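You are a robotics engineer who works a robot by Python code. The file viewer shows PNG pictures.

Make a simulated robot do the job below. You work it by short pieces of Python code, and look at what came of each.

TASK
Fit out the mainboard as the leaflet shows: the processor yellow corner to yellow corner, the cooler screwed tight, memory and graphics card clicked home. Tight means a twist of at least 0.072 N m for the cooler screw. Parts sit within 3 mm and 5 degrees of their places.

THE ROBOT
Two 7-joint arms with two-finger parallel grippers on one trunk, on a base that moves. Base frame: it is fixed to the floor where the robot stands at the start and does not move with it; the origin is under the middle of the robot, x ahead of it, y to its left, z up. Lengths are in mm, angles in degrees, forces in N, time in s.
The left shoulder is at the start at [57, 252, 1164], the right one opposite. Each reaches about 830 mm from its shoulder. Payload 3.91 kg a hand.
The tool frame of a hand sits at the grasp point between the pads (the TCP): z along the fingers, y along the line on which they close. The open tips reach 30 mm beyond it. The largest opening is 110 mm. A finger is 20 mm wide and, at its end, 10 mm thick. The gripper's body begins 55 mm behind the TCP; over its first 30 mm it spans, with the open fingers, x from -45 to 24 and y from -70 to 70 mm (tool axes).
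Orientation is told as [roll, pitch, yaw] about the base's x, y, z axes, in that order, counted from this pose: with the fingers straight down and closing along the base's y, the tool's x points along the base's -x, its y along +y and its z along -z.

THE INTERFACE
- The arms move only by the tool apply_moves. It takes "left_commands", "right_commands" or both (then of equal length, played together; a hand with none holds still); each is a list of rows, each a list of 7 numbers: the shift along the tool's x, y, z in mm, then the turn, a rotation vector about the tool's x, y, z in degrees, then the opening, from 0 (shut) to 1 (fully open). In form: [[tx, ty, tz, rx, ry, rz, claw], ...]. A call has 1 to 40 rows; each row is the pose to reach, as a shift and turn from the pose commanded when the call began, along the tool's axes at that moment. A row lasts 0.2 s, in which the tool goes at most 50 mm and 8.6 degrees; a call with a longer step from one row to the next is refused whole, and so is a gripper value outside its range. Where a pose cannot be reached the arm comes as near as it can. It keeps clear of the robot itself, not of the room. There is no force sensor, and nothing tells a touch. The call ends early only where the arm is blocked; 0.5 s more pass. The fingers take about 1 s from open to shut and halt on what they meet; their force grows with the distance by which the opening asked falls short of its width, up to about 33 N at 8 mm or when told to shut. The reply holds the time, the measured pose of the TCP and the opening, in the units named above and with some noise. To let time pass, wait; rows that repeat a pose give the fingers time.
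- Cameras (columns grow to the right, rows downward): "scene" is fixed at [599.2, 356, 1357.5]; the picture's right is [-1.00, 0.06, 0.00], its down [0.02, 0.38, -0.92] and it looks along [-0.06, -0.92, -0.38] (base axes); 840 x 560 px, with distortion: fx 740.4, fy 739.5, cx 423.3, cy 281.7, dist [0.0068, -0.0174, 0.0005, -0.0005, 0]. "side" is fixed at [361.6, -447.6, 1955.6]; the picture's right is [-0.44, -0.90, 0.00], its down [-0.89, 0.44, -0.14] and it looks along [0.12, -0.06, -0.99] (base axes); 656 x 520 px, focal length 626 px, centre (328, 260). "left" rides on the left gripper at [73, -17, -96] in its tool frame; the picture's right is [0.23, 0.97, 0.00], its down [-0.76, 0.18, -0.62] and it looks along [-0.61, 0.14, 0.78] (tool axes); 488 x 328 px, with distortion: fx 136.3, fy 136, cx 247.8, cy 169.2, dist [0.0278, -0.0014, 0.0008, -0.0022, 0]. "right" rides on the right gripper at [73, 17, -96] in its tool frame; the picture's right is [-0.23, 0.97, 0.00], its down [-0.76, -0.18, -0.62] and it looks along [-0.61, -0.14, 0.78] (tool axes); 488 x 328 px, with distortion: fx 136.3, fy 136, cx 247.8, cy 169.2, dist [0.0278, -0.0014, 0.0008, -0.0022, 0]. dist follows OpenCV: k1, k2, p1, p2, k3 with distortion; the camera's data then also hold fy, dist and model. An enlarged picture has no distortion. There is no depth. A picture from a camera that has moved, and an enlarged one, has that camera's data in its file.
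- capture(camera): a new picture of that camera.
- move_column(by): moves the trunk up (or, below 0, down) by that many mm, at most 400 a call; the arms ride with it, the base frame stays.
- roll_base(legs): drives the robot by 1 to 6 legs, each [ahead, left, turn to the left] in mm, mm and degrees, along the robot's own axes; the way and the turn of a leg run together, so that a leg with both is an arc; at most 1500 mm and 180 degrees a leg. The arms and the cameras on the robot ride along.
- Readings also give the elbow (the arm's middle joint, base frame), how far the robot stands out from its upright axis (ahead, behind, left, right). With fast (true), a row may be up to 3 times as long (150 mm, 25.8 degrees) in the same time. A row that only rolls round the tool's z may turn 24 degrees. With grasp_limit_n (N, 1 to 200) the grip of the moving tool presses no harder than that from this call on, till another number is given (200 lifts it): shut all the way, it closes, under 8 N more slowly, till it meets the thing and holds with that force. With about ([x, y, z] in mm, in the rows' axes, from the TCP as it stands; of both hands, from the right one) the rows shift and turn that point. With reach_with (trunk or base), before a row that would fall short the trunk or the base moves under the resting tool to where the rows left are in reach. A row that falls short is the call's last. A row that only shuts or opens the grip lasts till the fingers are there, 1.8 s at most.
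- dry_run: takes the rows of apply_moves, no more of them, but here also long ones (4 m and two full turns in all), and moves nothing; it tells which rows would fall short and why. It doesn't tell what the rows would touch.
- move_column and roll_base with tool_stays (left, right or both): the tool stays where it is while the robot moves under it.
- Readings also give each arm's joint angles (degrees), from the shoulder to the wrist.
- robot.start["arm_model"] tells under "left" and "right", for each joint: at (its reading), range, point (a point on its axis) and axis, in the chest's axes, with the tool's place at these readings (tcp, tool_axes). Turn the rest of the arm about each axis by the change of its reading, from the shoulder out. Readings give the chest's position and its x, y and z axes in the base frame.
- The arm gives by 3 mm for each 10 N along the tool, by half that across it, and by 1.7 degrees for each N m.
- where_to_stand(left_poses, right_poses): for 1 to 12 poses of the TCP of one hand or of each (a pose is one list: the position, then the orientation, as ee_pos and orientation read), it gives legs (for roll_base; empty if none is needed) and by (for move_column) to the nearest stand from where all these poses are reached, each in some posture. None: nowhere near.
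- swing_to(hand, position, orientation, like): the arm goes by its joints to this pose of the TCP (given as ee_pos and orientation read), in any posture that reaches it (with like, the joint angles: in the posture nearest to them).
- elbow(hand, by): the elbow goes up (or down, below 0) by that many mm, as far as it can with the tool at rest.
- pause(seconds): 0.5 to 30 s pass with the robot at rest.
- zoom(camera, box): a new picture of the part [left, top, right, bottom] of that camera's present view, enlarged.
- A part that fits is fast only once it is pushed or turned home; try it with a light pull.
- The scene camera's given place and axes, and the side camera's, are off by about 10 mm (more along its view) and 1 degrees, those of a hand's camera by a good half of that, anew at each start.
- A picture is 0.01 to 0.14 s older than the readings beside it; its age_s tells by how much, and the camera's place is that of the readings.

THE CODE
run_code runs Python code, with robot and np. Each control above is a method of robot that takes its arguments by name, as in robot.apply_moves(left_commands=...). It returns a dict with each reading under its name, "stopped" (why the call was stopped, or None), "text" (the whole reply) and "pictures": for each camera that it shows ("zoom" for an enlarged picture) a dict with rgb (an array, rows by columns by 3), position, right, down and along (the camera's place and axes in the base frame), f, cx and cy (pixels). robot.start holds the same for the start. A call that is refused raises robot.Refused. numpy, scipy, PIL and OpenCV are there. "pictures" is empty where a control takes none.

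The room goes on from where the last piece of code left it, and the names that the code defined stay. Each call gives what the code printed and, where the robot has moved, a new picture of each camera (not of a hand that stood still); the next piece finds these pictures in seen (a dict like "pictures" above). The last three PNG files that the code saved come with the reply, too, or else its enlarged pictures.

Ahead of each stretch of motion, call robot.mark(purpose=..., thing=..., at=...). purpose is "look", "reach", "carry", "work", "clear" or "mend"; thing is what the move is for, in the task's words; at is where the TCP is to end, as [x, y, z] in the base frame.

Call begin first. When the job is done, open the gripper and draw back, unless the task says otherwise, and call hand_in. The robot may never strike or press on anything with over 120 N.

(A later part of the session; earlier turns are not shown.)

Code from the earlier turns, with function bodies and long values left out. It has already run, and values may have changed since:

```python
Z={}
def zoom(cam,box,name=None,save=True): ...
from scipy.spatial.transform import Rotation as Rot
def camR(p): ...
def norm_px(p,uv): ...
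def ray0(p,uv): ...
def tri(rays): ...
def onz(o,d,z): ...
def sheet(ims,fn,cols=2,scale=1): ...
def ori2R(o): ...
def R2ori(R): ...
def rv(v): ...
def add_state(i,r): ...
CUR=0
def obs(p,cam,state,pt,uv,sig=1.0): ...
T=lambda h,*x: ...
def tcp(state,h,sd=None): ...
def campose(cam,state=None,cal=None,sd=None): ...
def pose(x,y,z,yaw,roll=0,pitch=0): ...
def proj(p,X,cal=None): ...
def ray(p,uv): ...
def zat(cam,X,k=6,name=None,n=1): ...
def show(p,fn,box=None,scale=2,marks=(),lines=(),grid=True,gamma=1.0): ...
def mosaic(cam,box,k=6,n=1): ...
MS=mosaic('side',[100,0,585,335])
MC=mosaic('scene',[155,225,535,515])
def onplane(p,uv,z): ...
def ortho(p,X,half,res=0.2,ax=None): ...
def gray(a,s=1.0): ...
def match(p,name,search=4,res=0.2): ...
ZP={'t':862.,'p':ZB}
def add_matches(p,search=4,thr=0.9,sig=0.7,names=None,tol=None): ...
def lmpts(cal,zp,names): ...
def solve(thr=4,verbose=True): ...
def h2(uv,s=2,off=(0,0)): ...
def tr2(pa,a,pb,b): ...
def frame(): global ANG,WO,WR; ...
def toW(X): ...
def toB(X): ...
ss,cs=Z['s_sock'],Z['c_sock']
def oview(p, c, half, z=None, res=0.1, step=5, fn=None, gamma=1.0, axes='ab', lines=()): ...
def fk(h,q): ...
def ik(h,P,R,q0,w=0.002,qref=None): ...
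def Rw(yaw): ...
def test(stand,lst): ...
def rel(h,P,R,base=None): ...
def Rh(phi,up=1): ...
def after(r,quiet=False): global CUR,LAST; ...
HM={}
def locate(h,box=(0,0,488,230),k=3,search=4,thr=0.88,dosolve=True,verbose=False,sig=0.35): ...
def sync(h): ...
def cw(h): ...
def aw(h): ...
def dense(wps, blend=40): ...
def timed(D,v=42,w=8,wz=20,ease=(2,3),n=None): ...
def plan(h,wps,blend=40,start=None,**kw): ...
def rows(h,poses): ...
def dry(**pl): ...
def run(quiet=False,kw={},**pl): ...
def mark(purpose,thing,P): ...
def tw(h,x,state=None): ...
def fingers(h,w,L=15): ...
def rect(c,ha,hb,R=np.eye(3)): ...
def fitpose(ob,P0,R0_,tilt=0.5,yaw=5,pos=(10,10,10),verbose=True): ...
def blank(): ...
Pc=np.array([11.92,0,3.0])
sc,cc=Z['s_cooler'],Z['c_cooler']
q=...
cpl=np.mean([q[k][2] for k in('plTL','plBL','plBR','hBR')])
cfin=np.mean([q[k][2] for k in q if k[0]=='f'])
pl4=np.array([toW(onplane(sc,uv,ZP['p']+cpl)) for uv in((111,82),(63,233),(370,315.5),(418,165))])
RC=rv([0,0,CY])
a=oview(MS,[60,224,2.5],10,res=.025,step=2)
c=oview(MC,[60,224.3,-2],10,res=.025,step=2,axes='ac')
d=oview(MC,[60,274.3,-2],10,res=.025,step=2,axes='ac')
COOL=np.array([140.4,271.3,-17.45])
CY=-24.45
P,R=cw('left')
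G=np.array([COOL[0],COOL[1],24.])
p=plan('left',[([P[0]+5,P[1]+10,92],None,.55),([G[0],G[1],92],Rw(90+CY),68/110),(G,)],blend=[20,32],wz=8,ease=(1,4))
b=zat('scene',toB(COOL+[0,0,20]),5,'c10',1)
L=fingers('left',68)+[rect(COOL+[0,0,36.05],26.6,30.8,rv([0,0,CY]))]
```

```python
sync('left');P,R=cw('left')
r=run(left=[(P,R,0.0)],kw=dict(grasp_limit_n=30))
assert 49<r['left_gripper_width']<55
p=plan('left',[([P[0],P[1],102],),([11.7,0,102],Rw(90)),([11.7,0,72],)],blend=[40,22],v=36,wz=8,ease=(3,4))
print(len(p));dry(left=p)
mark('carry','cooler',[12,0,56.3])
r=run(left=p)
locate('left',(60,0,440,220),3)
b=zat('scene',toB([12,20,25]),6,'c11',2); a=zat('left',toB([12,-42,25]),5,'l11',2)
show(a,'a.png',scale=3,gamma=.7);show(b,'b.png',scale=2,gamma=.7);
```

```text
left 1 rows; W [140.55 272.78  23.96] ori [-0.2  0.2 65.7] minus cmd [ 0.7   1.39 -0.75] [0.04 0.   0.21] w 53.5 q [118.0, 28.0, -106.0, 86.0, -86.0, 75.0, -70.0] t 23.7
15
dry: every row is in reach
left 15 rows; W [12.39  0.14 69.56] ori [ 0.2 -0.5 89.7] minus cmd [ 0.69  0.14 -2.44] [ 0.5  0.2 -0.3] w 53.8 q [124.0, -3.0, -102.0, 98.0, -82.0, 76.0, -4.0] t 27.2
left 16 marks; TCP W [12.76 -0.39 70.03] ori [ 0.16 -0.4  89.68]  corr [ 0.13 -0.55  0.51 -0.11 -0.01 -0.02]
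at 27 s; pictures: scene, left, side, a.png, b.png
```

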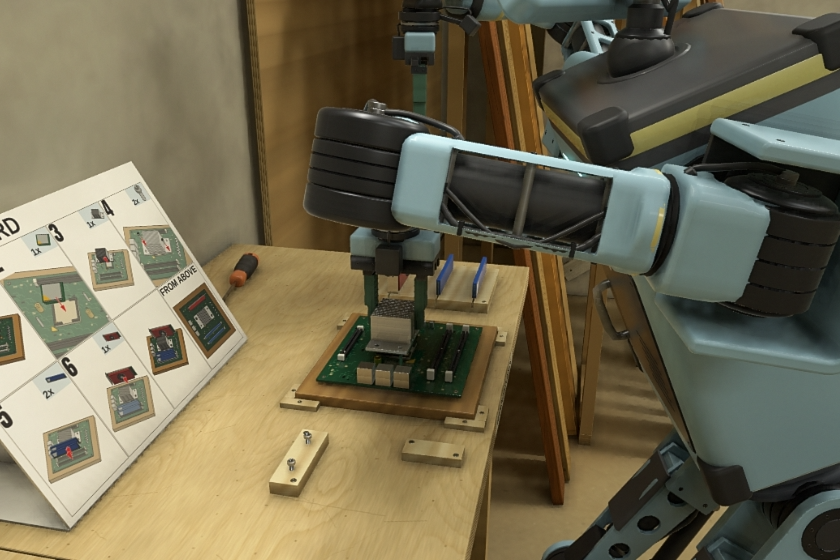

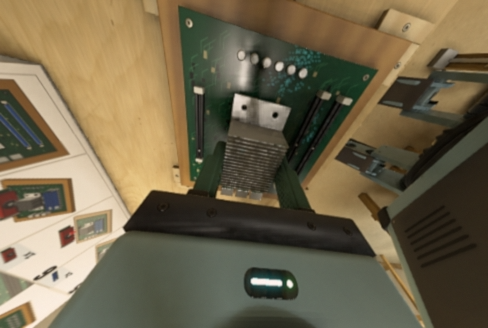

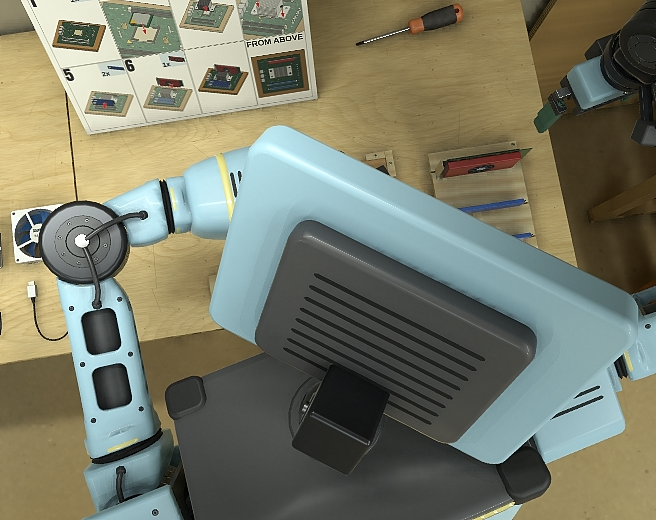

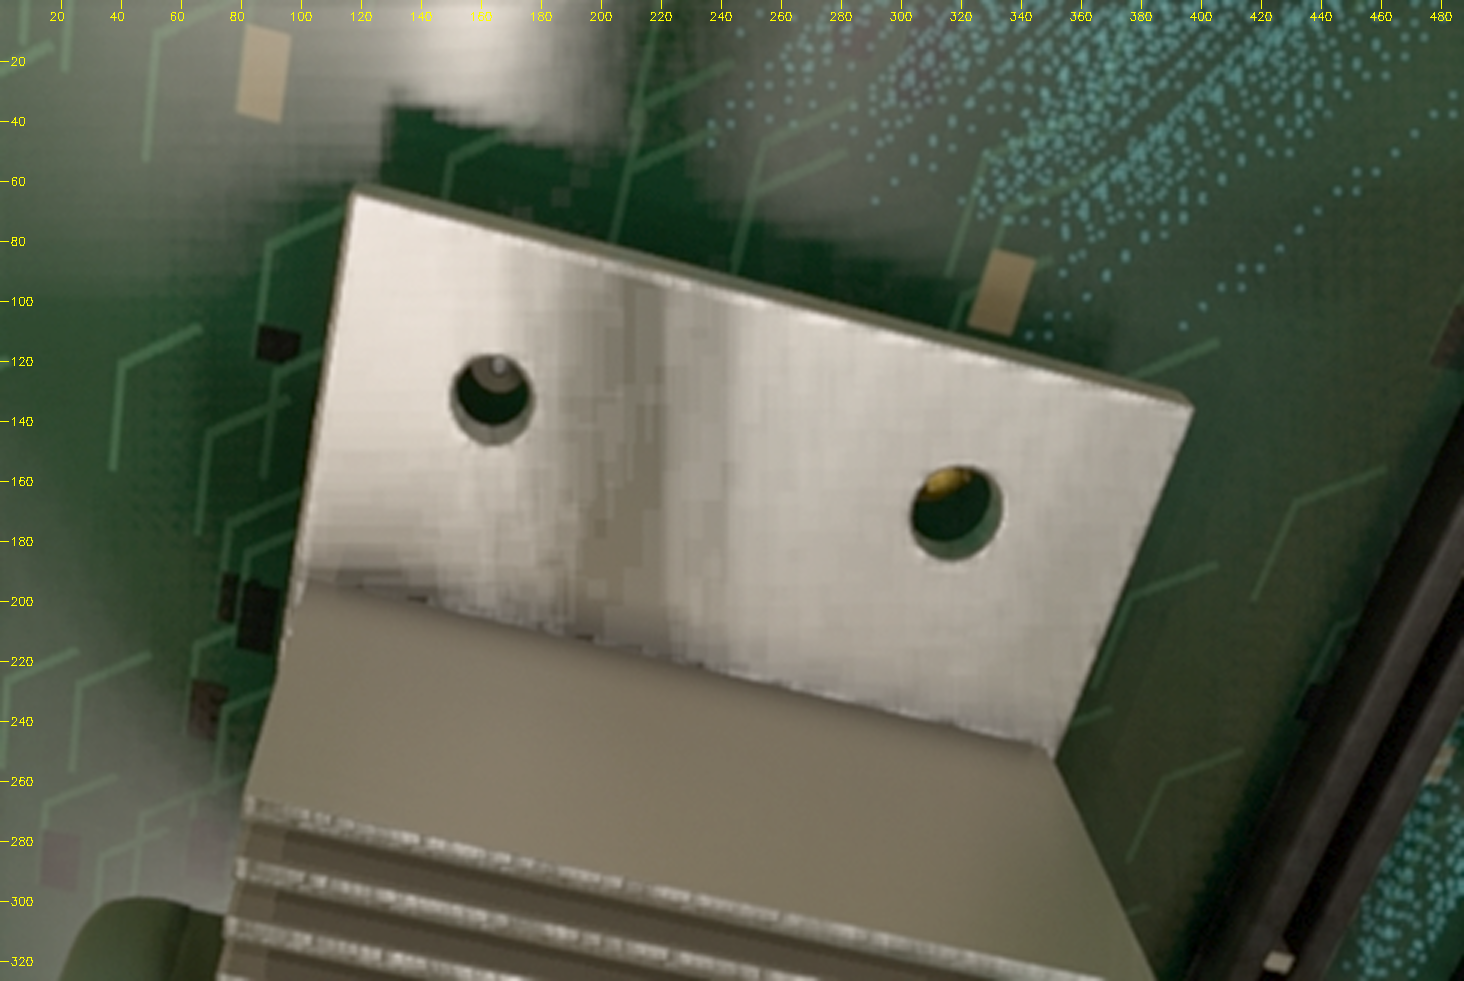

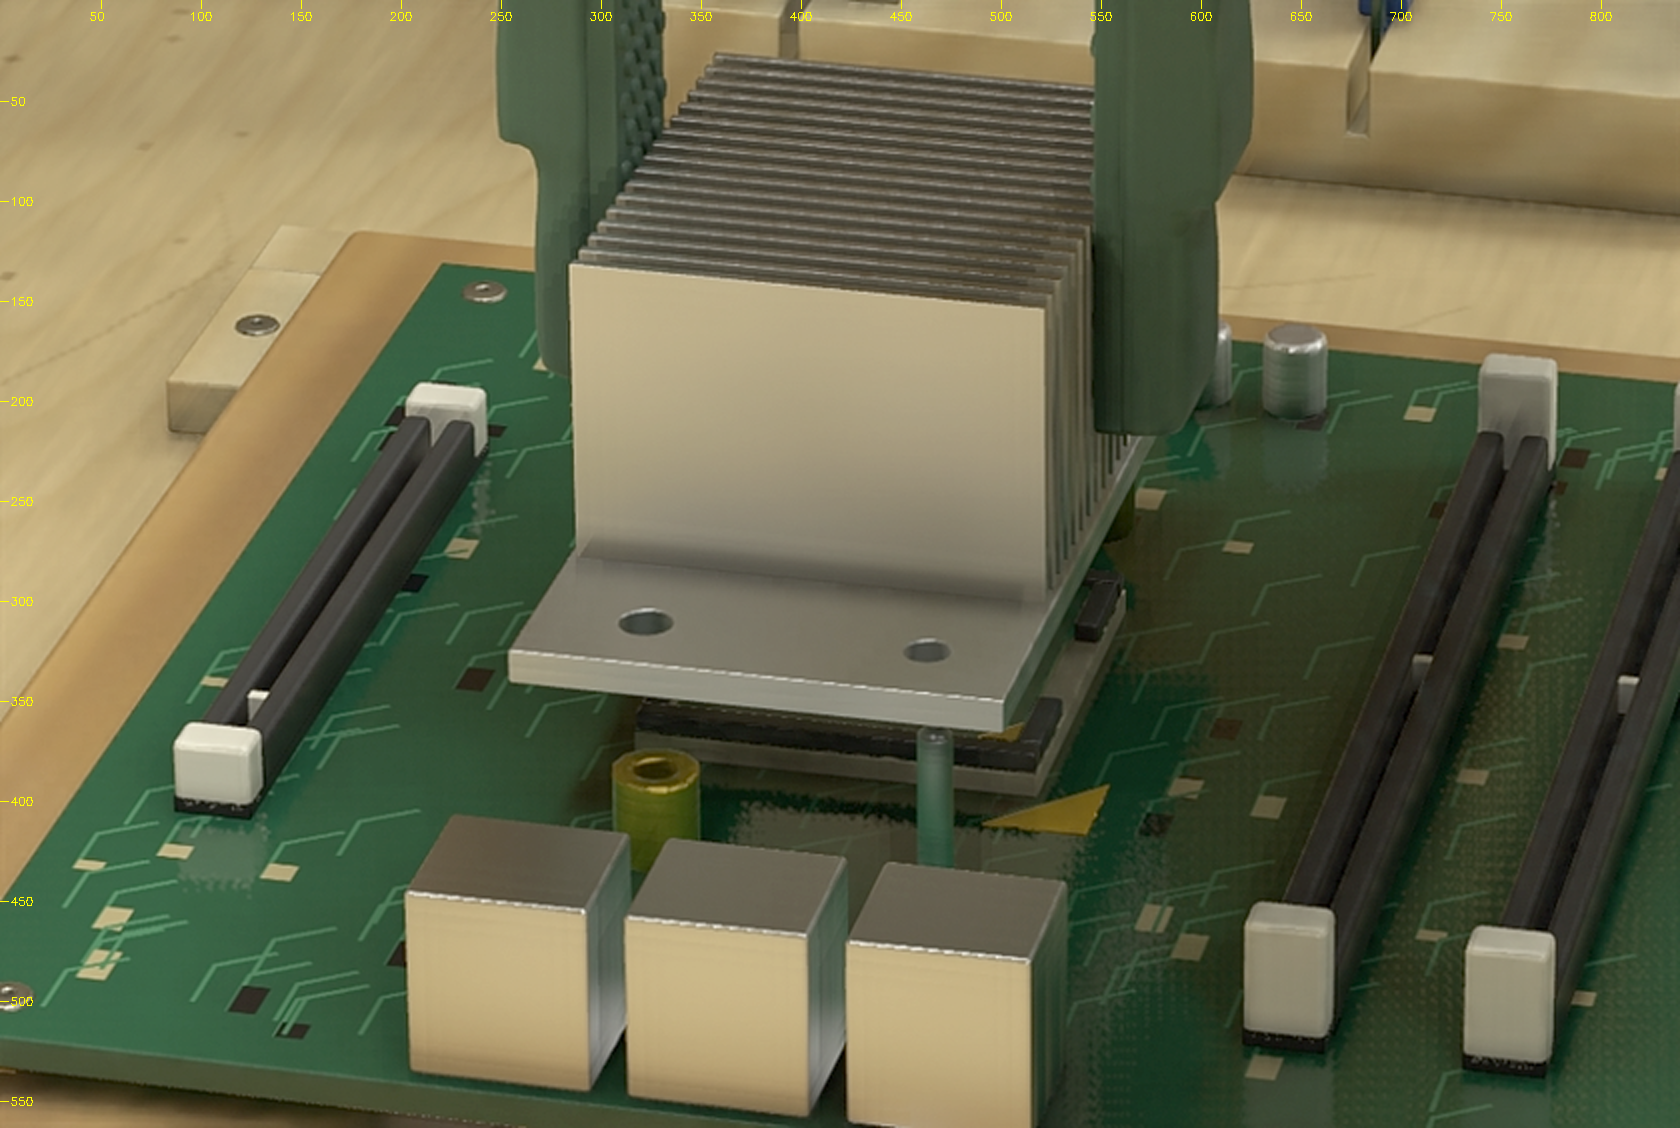

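```python
A,B=Z['l11'],Z['c11']
ob=[(A,(17,-44.75,0),h2((492,398),3)),(A,(-15,-44.75,0),h2((955,512),3)),(A,(27.5,-54.8,0),h2((353,193),3)),(A,(-27.5,-54.8,0),h2((1195,407),3)),(A,(26.6,-30.8,36.05),h2((245,797),3)),
(B,(15,44.75,0),h2((646,622))),(B,(-17,44.75,0),h2((927,651))),(B,(27.5,54.8,0),h2((509,651))),(B,(-27.5,54.8,0),h2((1003,701))),(B,(26.6,30.8,36.05),h2((570,265))),(B,(-26.6,30.8,36.05),h2((1045,308))),(B,(26.6,-30.8,36.05),h2((715,53)))]
Pc,Rc=fitpose(ob,np.array([12,0,28.]),np.eye(3),tilt=2)
for k,(u,v) in dict(pinR=((951,344),(791,313)),pinL=((364,672),(891,686)),postL=((334,465),(611,729)),postR=((984,574),(1051,406))).items(): print(k,toW(tr2(ss,h2(u),cs,h2(v))[0]))
print('pin in hand cam',toW(onplane(A,h2((499,364),3),ZP['p']+19.5)))
def grab(h,Po,Ro):
    P,R=aw(h); return R.T@(Po-P),R.T@Ro
def objpose(h,g):
    P,R=aw(h); return P+R@g[0],R@g[1]
def tcpfor(g,Po,Ro):
    R=Ro@g[1].T; return Po-R@g[0],R
GC=grab('left',Pc,Rc); print(GC)
```

```text
res [-0.8  0.7 -0.4  0.8  1.3 -0.9 -2.1 -0.7  0.5  0.1  0.2  0.4  0.4 -0.3  1.4  0.8 -1.6 -0.1  0.5  0.  -2.8 -0.4  0.6 -0.9]
pos [12.63  0.19 28.28] rot [ 0.37  0.55 -0.22] sd [0.1  0.15 0.14 0.21 0.19 0.11]
pinR [ 29.01 -44.79  19.62]
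pinL [-5.03 44.88 19.53]
postL [27.1  44.75 10.34]
postR [ -2.95 -44.79  10.7 ]
pin in hand cam [ 29.05 -44.84  19.5 ]
(array([-0.28,  0.02, 41.75]), array([[-0.  , -1.  , -0.  ],
       [-1.  ,  0.  , -0.01],
       [ 0.01,  0.  , -1.  ]]))
at 27 s; pictures: none, as the robot has not moved
```

```python
sync('left')
P1,R1=tcpfor(GC,np.array([12.02,0.05,25.5]),np.eye(3)); P2,_=tcpfor(GC,np.array([12.02,0.05,13.7]),np.eye(3))
p=[(P1,R1,0)]+plan('left',[(P2,)],start=(P1,R1,0),v=3,ease=(1,1))
r=run(left=p)
locate('left',(60,0,440,220),3); print(objpose('left',GC)[0])
b=zat('scene',toB([12,20,20]),6,'c12',2); a=zat('left',toB([12,-42,14]),5,'l12',2)
L=[rect([12.02,0.05,14.2],27.5,54.8)]
show(a,'a.png',scale=2,gamma=.7,lines=L);show(b,'b.png',box=(150,100,650,480),scale=2.4,gamma=.7,lines=L);
```

```text
left 6 rows; W [11.43  0.4  55.52] ori [-0.5  0.  90.2] minus cmd [-0.32  0.66  0.07] [-0.04 -0.11  0.3 ] w 53.8 q [123.0, -3.0, -104.0, 99.0, -84.0, 75.0, -3.0] t 28.6
left 17 marks; TCP W [11.43  0.08 56.12] ori [-0.48  0.01 90.17]  corr [-0.09 -0.27  0.6  -0.    0.02 -0.02]
[11.77  0.36 14.37]
at 29 s; pictures: scene, left, side, a.png, b.png
```

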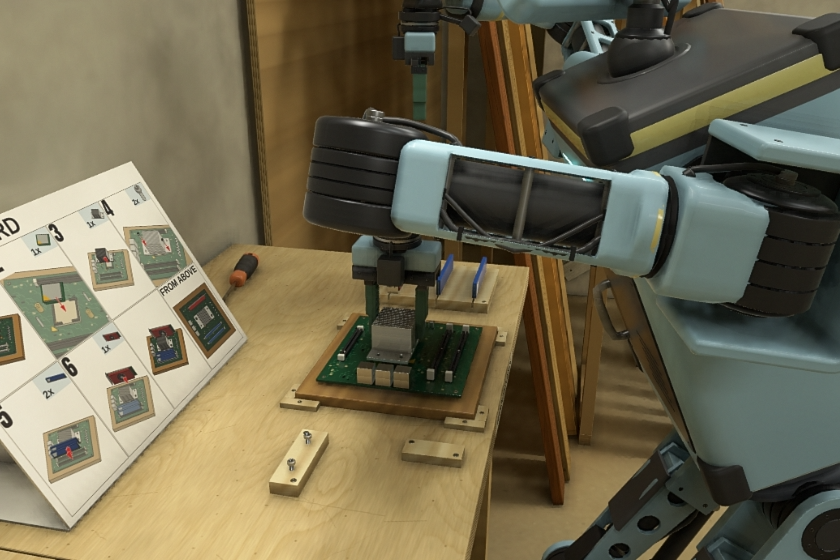

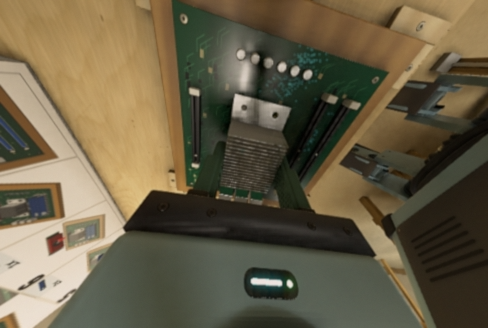

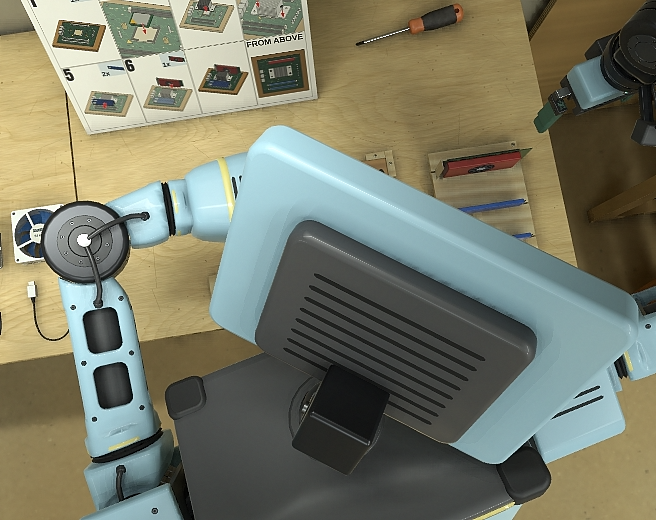

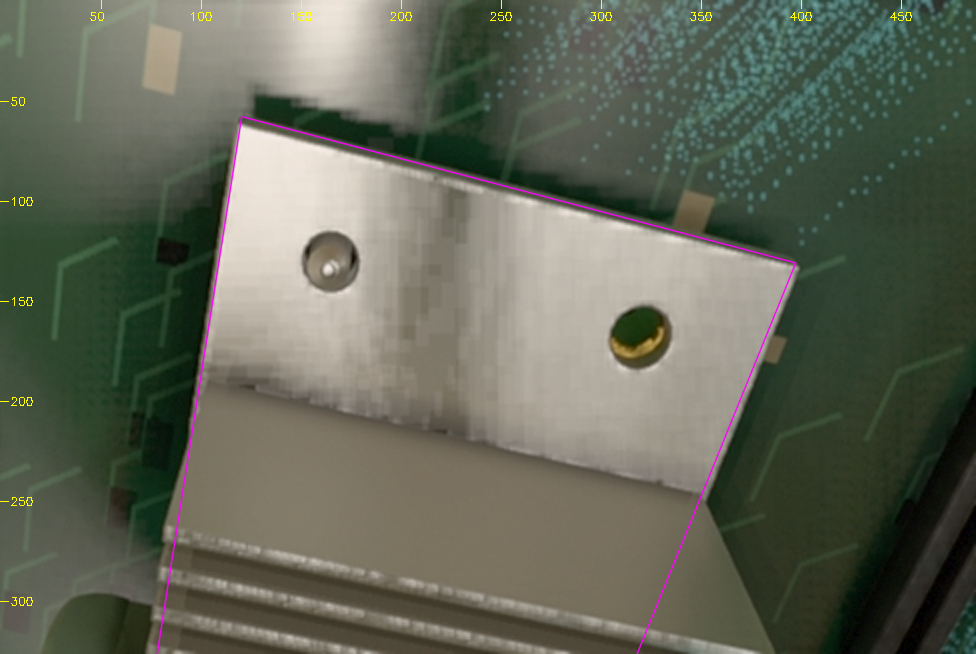

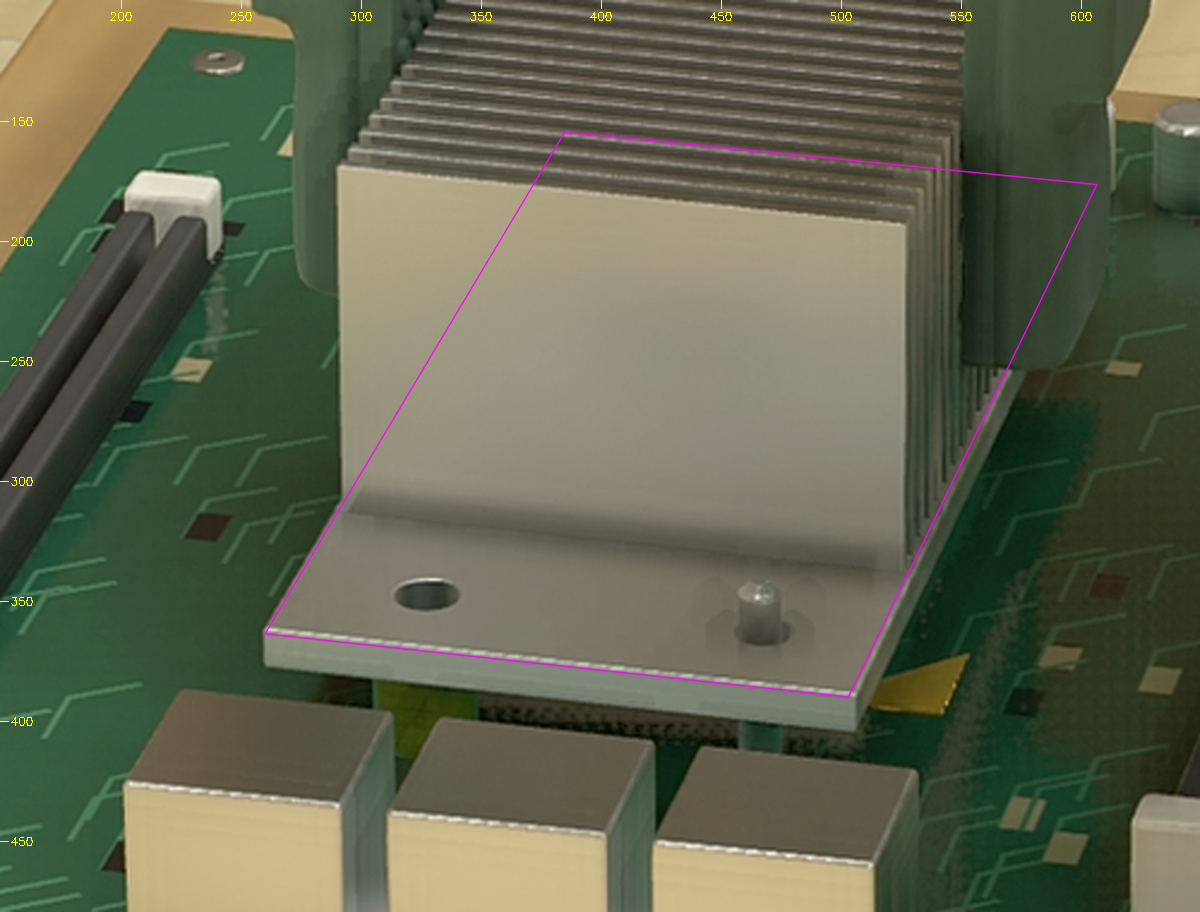

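```python
P,R=cw('left')
mark('clear','cooler',P+[0,0,40])
r=run(left=[(P,R,64/110)])
sync('left');P,R=cw('left')
S1=np.array([60.0,224.5,2.7]);S2=np.array([60.0,274.4,2.7])
G=S1+[0,0,24.0]
p=plan('left',[([P[0],P[1],100],Rw(90),66/110),([30,110,100],None,40/110),([G[0],G[1],75],None,19/110),(G+[0,0,0.3],)],blend=[9,50,25],wz=8,ease=(2,4))
print(len(p),[np.round(x[0]).tolist() for x in p[:5]]);dry(left=p)
mark('reach','cooler screw',G)
r=run(left=p)
locate('left',(0,0,488,220),3,thr=.85)
b=zat('scene',toB(S1),6,'c13',2); a=zat('left',toB(S1),6,'l13',2)
def circ(c,r_,R=np.eye(3),n=24): t=np.linspace(0,2*np.pi,n+1); return toB(np.array(c)+np.c_[r_*np.cos(t),r_*np.sin(t),0*t]@R.T)
L=fingers('left',19)+[circ(S1,3.6)]
show(a,'a.png',scale=2,gamma=.7,lines=L);show(b,'b.png',box=(270,170,570,400),scale=3,gamma=.7,lines=L);
```

```text
left 1 rows; W [11.95  0.74 53.52] ori [-0.5   0.3  90.29] minus cmd [ 0.19  1.03 -1.93] [-0.34 -0.11  0.4 ] w 63.5 q [123.0, -3.0, -104.0, 99.0, -84.0, 75.0, -3.0] t 29.2
11 [[12.0, 1.0, 67.0], [12.0, 1.0, 93.0], [18.0, 36.0, 100.0], [24.0, 75.0, 100.0], [32.0, 113.0, 97.0]]
dry: every row is in reach
left 11 rows; W [ 60.78 223.42  29.02] ori [ 0.1  -0.4  89.79] minus cmd [ 0.78 -1.08  2.02] [ 0.4   0.1  -0.21] w 18.5 q [120.0, 30.0, -109.0, 106.0, -89.0, 74.0, -28.0] t 32.0
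left 7 marks; TCP W [ 61.15 223.56  28.69] ori [ 0.05 -0.33 89.65]  corr [ 0.37  0.02 -0.3  -0.09 -0.02 -0.15]
at 32 s; pictures: scene, left, side, a.png, b.png
```

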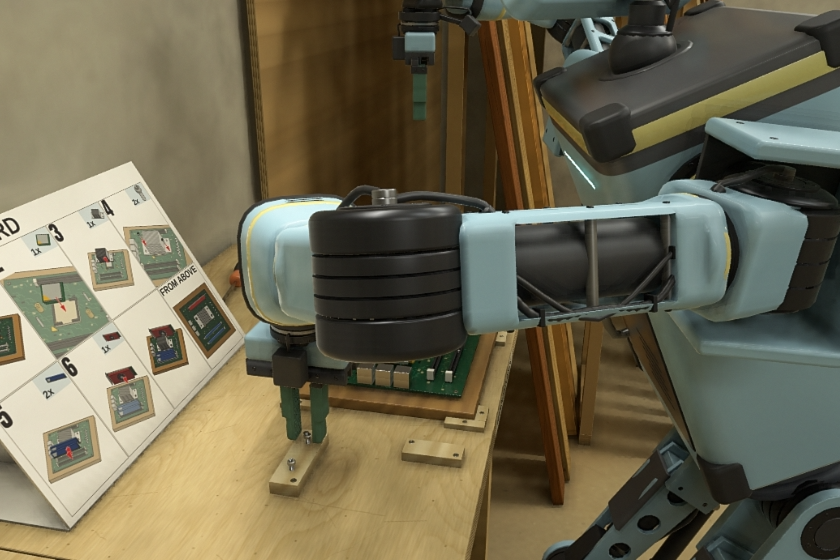

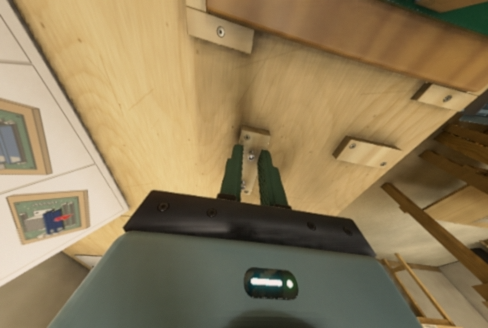

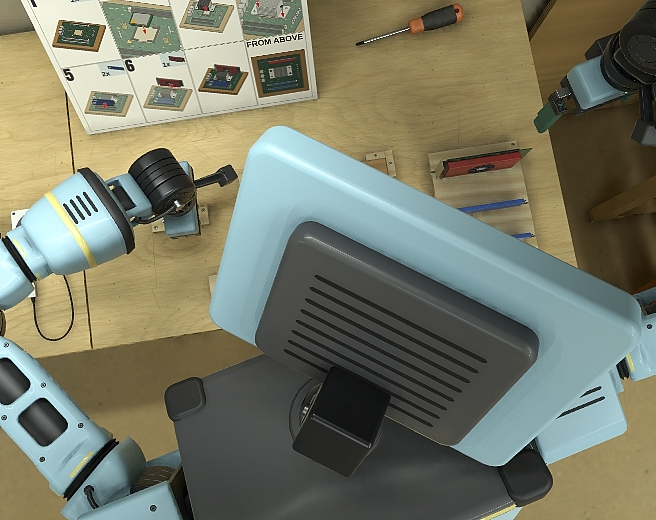

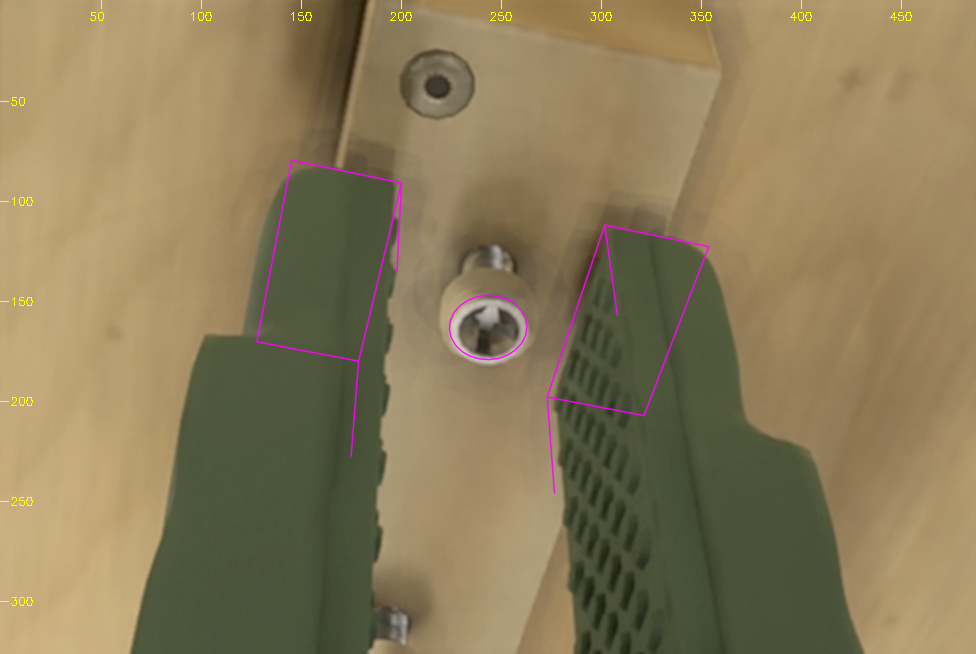

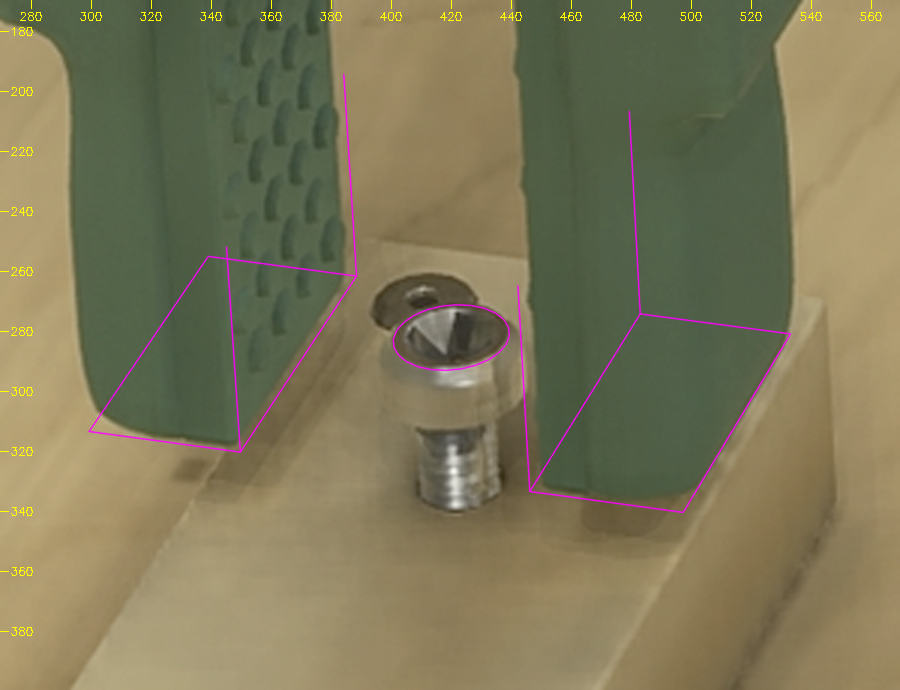

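```python
sync('left')
G=S1+[0.1,0.1,23.8]
r=run(left=[(G,Rw(90),15/110),(G,Rw(90),14/110),(G,Rw(90),0)],kw=dict(grasp_limit_n=15))
locate('left',(0,0,488,220),3,thr=.85)
b=zat('scene',toB(S1),6,'c14',2); a=zat('left',toB(S1),6,'l14',2)
L=fingers('left',9)+[circ(S1,3.6)]
show(a,'a.png',scale=2,gamma=.7,lines=L);show(b,'b.png',box=(270,170,570,400),scale=3,gamma=.7,lines=L);
```

```text
left 3 rows; W [ 58.66 225.9   26.49] ori [-0.1   0.1  90.19] minus cmd [-1.44  1.3  -0.01] [-0.1  -0.1   0.19] w 8.3 q [120.0, 30.0, -109.0, 106.0, -90.0, 73.0, -27.0] t 33.0
left 8 marks; TCP W [ 59.08 225.72  26.76] ori [-0.15  0.16 90.16]  corr [ 0.32 -0.27  0.25 -0.07 -0.03 -0.03]
at 33 s; pictures: scene, left, side, a.png, b.png
```

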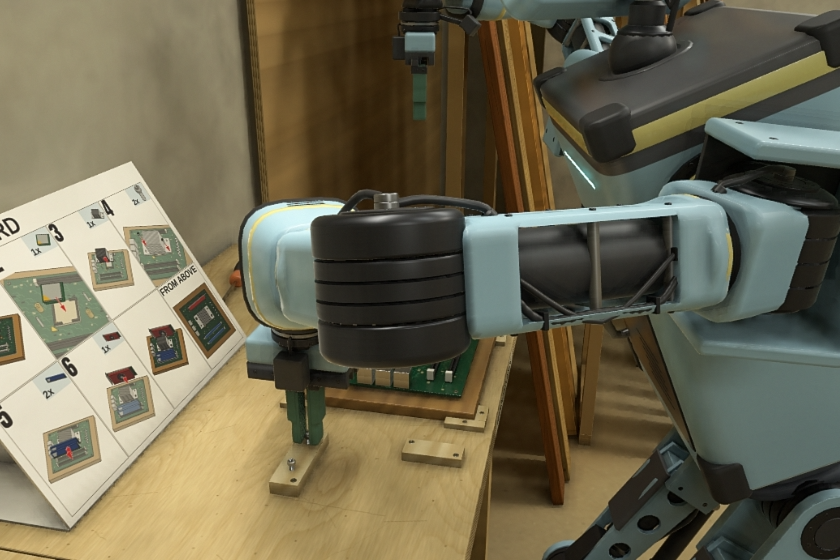

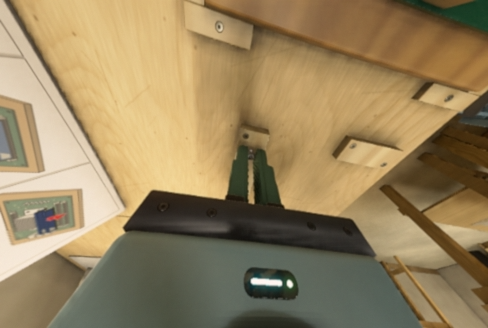

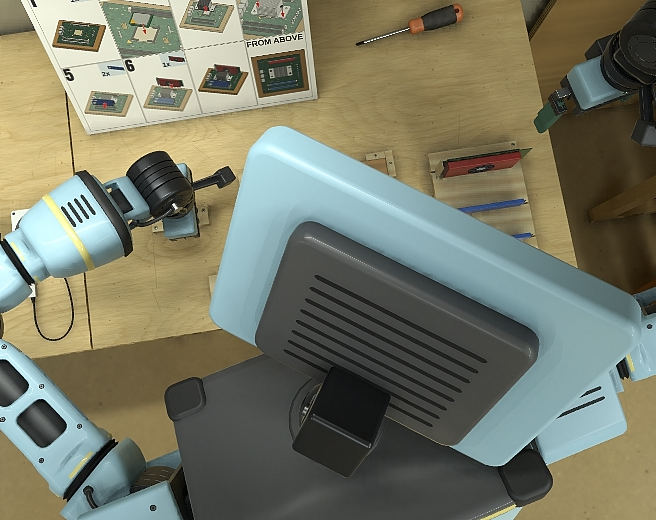

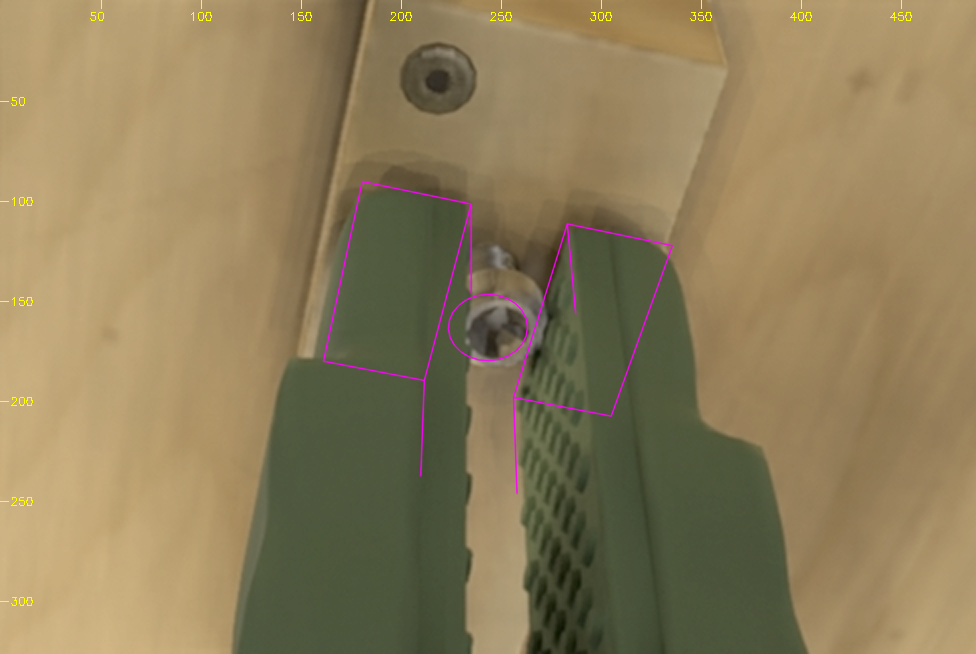

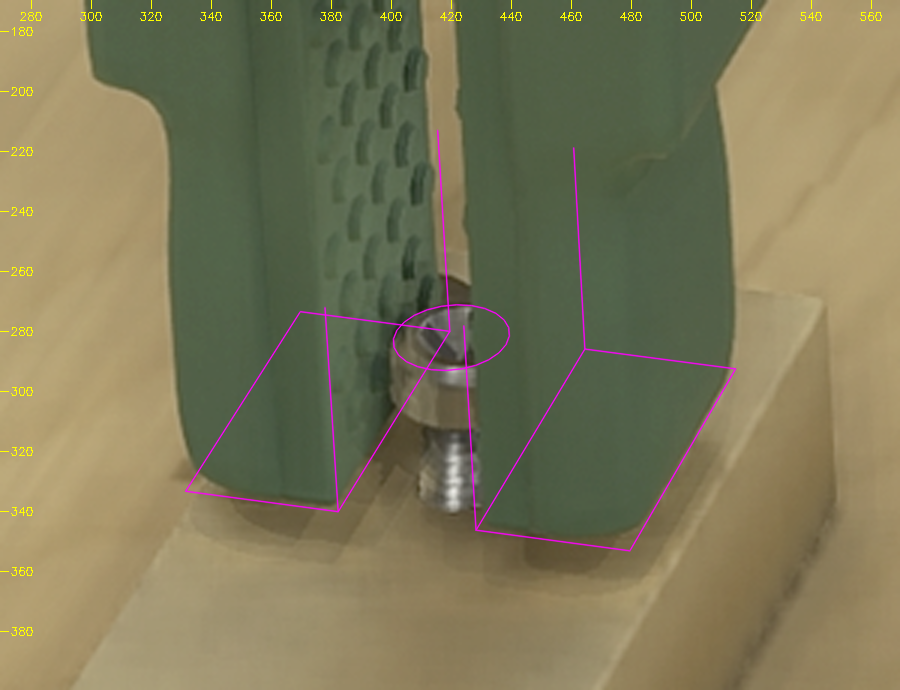

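```python
P,R=cw('left'); P=P+[0.7,-0.3,0]
H1=np.array([27.05,44.8,14.3]);H2=np.array([-2.95,-44.78,14.3])
p=[(P+[0,0,1.5],R,0)]+plan('left',[(P+[0,0,14],)],start=(P+[0,0,1.5],R,0),v=7,ease=(1,0))
p+=plan('left',[([P[0],P[1],88],),([H1[0],H1[1]+3,88],),([H1[0],H1[1],66],)],start=p[-1],blend=[35,16],v=36,ease=(2,4))
p+=[p[-1]]
mark('carry','cooler screw',H1+[0,0,40])
r=run(left=p)
locate('left',(60,0,440,220),3)
b=zat('scene',tw('left',[0,0,40]),6,'c15',3); a=zat('left',tw('left',[0,0,36]),6,'l15',3)
L=fingers('left',9)+[circ(H1,3.2)]
show(a,'a.png',box=(140,60,360,260),scale=5,gamma=.7,lines=L);show(b,'b.png',box=(310,190,530,380),scale=5,gamma=.7,lines=L);
```

```text
left 15 rows; W [26.12 44.09 64.9 ] ori [-0.1   0.1  90.18] minus cmd [-0.93 -0.71 -1.1 ] [-0.1  -0.1   0.19] w 8.2 q [123.0, 4.0, -103.0, 101.0, -83.0, 76.0, -7.0] t 36.2
left 13 marks; TCP W [26.54 43.64 66.05] ori [-0.05  0.1  90.21]  corr [ 0.23 -0.54  1.13  0.02  0.05  0.03]
at 36 s; pictures: scene, left, side, a.png, b.png
```

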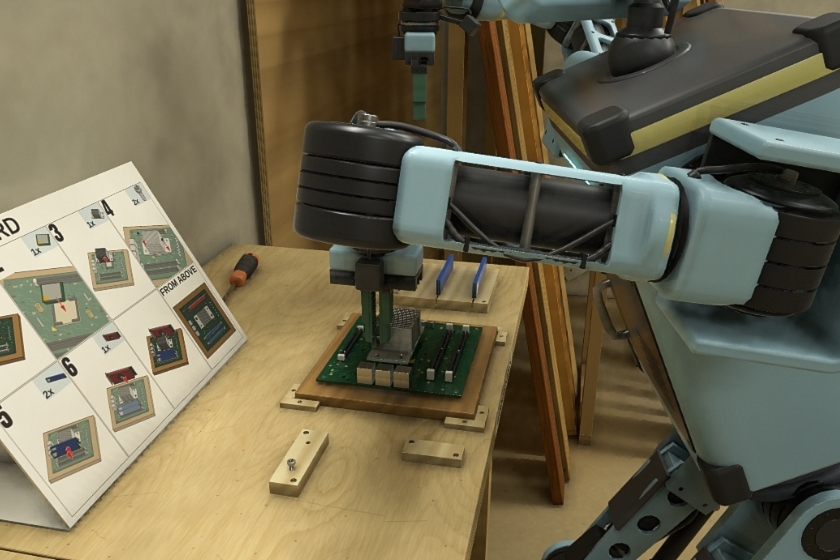

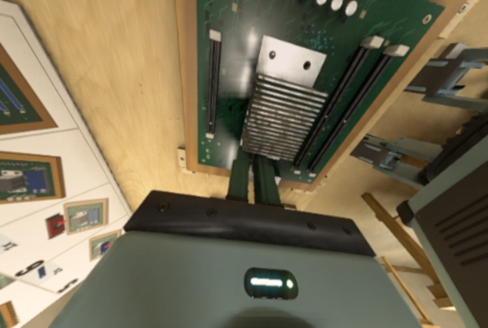

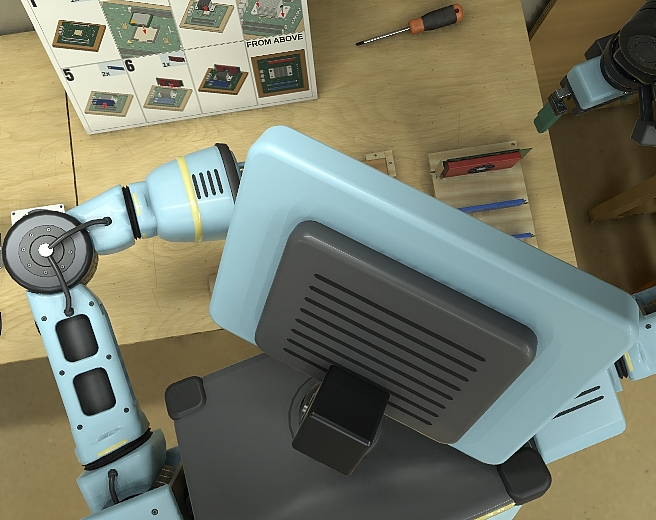

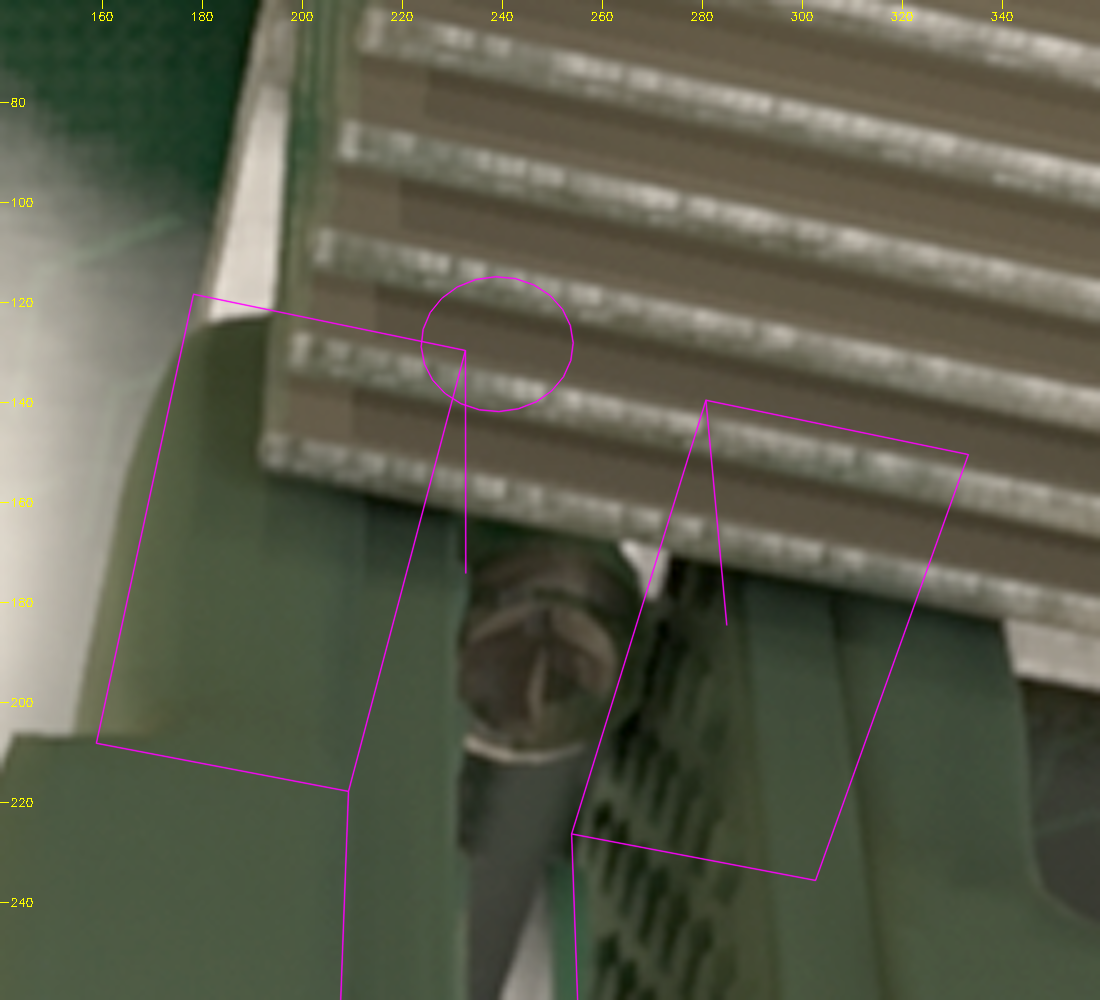

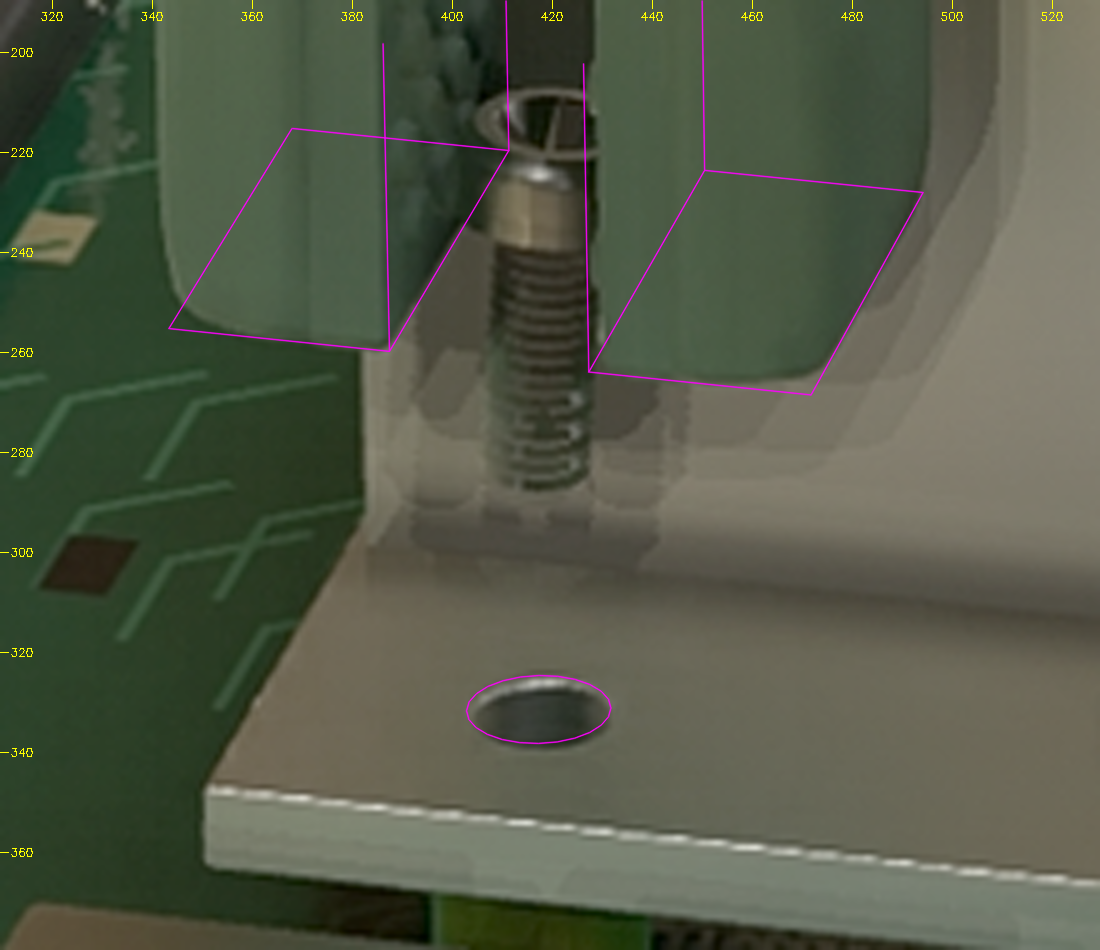

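```python
A,B=Z['l15'],Z['c15']
X,e=tr2(A,h2((537,682),5,(140,60)),B,h2((556,123),5,(310,190)));Hd=toW(X);print(Hd,e,'in tool',grab('left',Hd,np.eye(3))[0])
P,R=tcp(CUR-1,'left'); X,e=tr2(Z['l14'],h2((492,333),2),Z['c14'],h2((462,338),3,(270,170)));print('before',toW(X),e,R.T@(X-P))
def screwlines(Hd,R=np.eye(3),L=14):
    d=R[:,2]; return [circ(Hd,3.6,R),circ(Hd-d*5,4.5,R),circ(Hd-d*(5+L-.5),2.5,R),circ(Hd-d*(5+L),2.0,R)]
show(B,'b.png',box=(380,195,460,350),scale=8,gamma=.6,lines=screwlines(Hd));show(A,'a.png',box=(210,150,290,230),scale=10,gamma=.6,lines=screwlines(Hd)[:2]);
```

```text
[26.25 42.85 42.44] [np.float64(0.045641852423905824), np.float64(0.045641852424039835)] in tool [ 0.75  0.32 23.61]
before [ 59.33 224.76   2.91] [np.float64(0.1692116039575765), np.float64(0.16921160395772347)] [ 0.92 -0.18 23.81]
at 36 s; pictures: b.png, a.png
```

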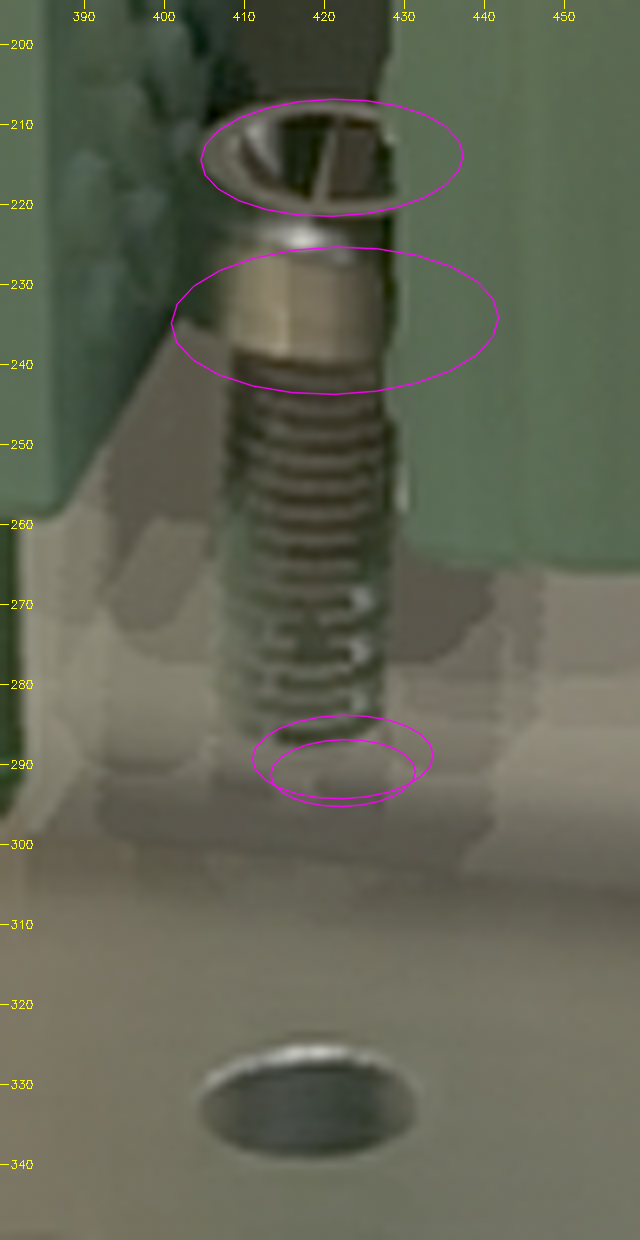

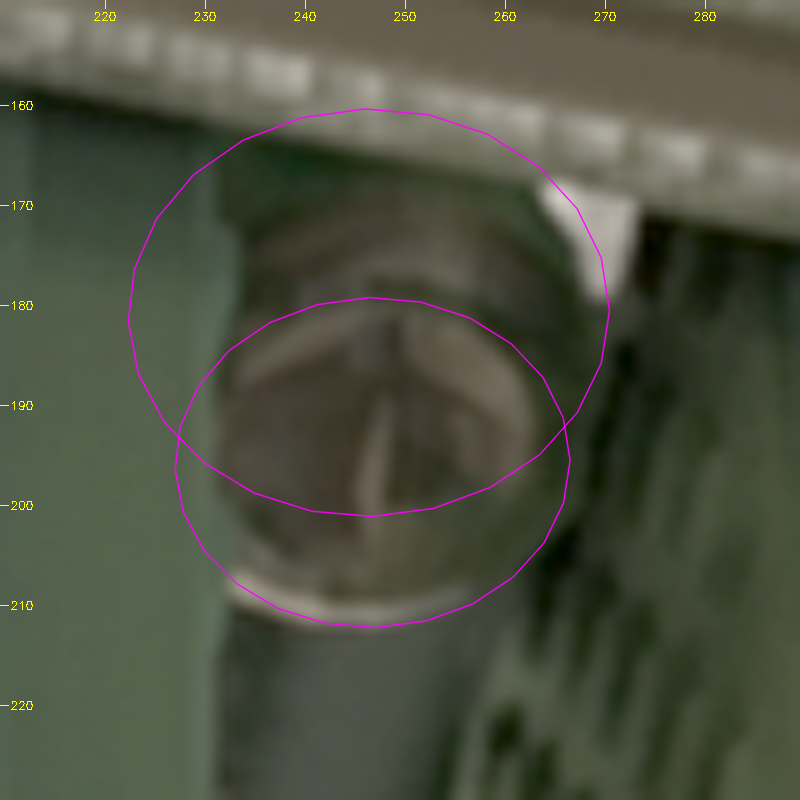

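```python
def axisR(d):
    d=np.array(d,float)/np.linalg.norm(d); ax=np.cross([0,0,1],d); s=np.linalg.norm(ax)
    return np.eye(3) if s<1e-9 else Rot.from_rotvec(ax/s*np.arctan2(s,d[2])).as_matrix()
Tip=Hd+[1.08,-0.25,-17.2]
GS=grab('left',Tip,axisR(Hd-Tip))
sync('left')
P1,R1=tcpfor(GS,np.array([26.95,44.9,15.6]),np.eye(3))
p=plan('left',[(P1,R1)],v=5,w=1.5,ease=(1,2));p+=[p[-1]]
r=run(left=p)
locate('left',(60,0,440,220),3); To,Ro=objpose('left',GS); print(To,Ro[:,2])
b=zat('scene',toB(H1+[0,0,8]),6,'c16',4)
show(b,'b.png',box=(370,210,470,350),scale=8,gamma=.6,lines=screwlines(To+Ro[:,2]*17.2,Ro,12.2)+[circ(H1,3.2)]);
```

```text
left 5 rows; W [28.21 45.88 57.02] ori [ 3.3  -0.5  90.19] minus cmd [-0.51  0.54  0.63] [-0.25 -0.24 -0.01] w 8.2 q [122.0, 4.0, -104.0, 98.0, -81.0, 77.0, -10.0] t 37.2
left 13 marks; TCP W [28.35 45.65 56.96] ori [ 3.35 -0.51 90.23]  corr [ 0.04 -0.25 -0.04  0.03  0.04  0.05]
[26.71 45.03 16.16] [-0.  0.  1.]
at 37 s; pictures: scene, left, side, b.png
```

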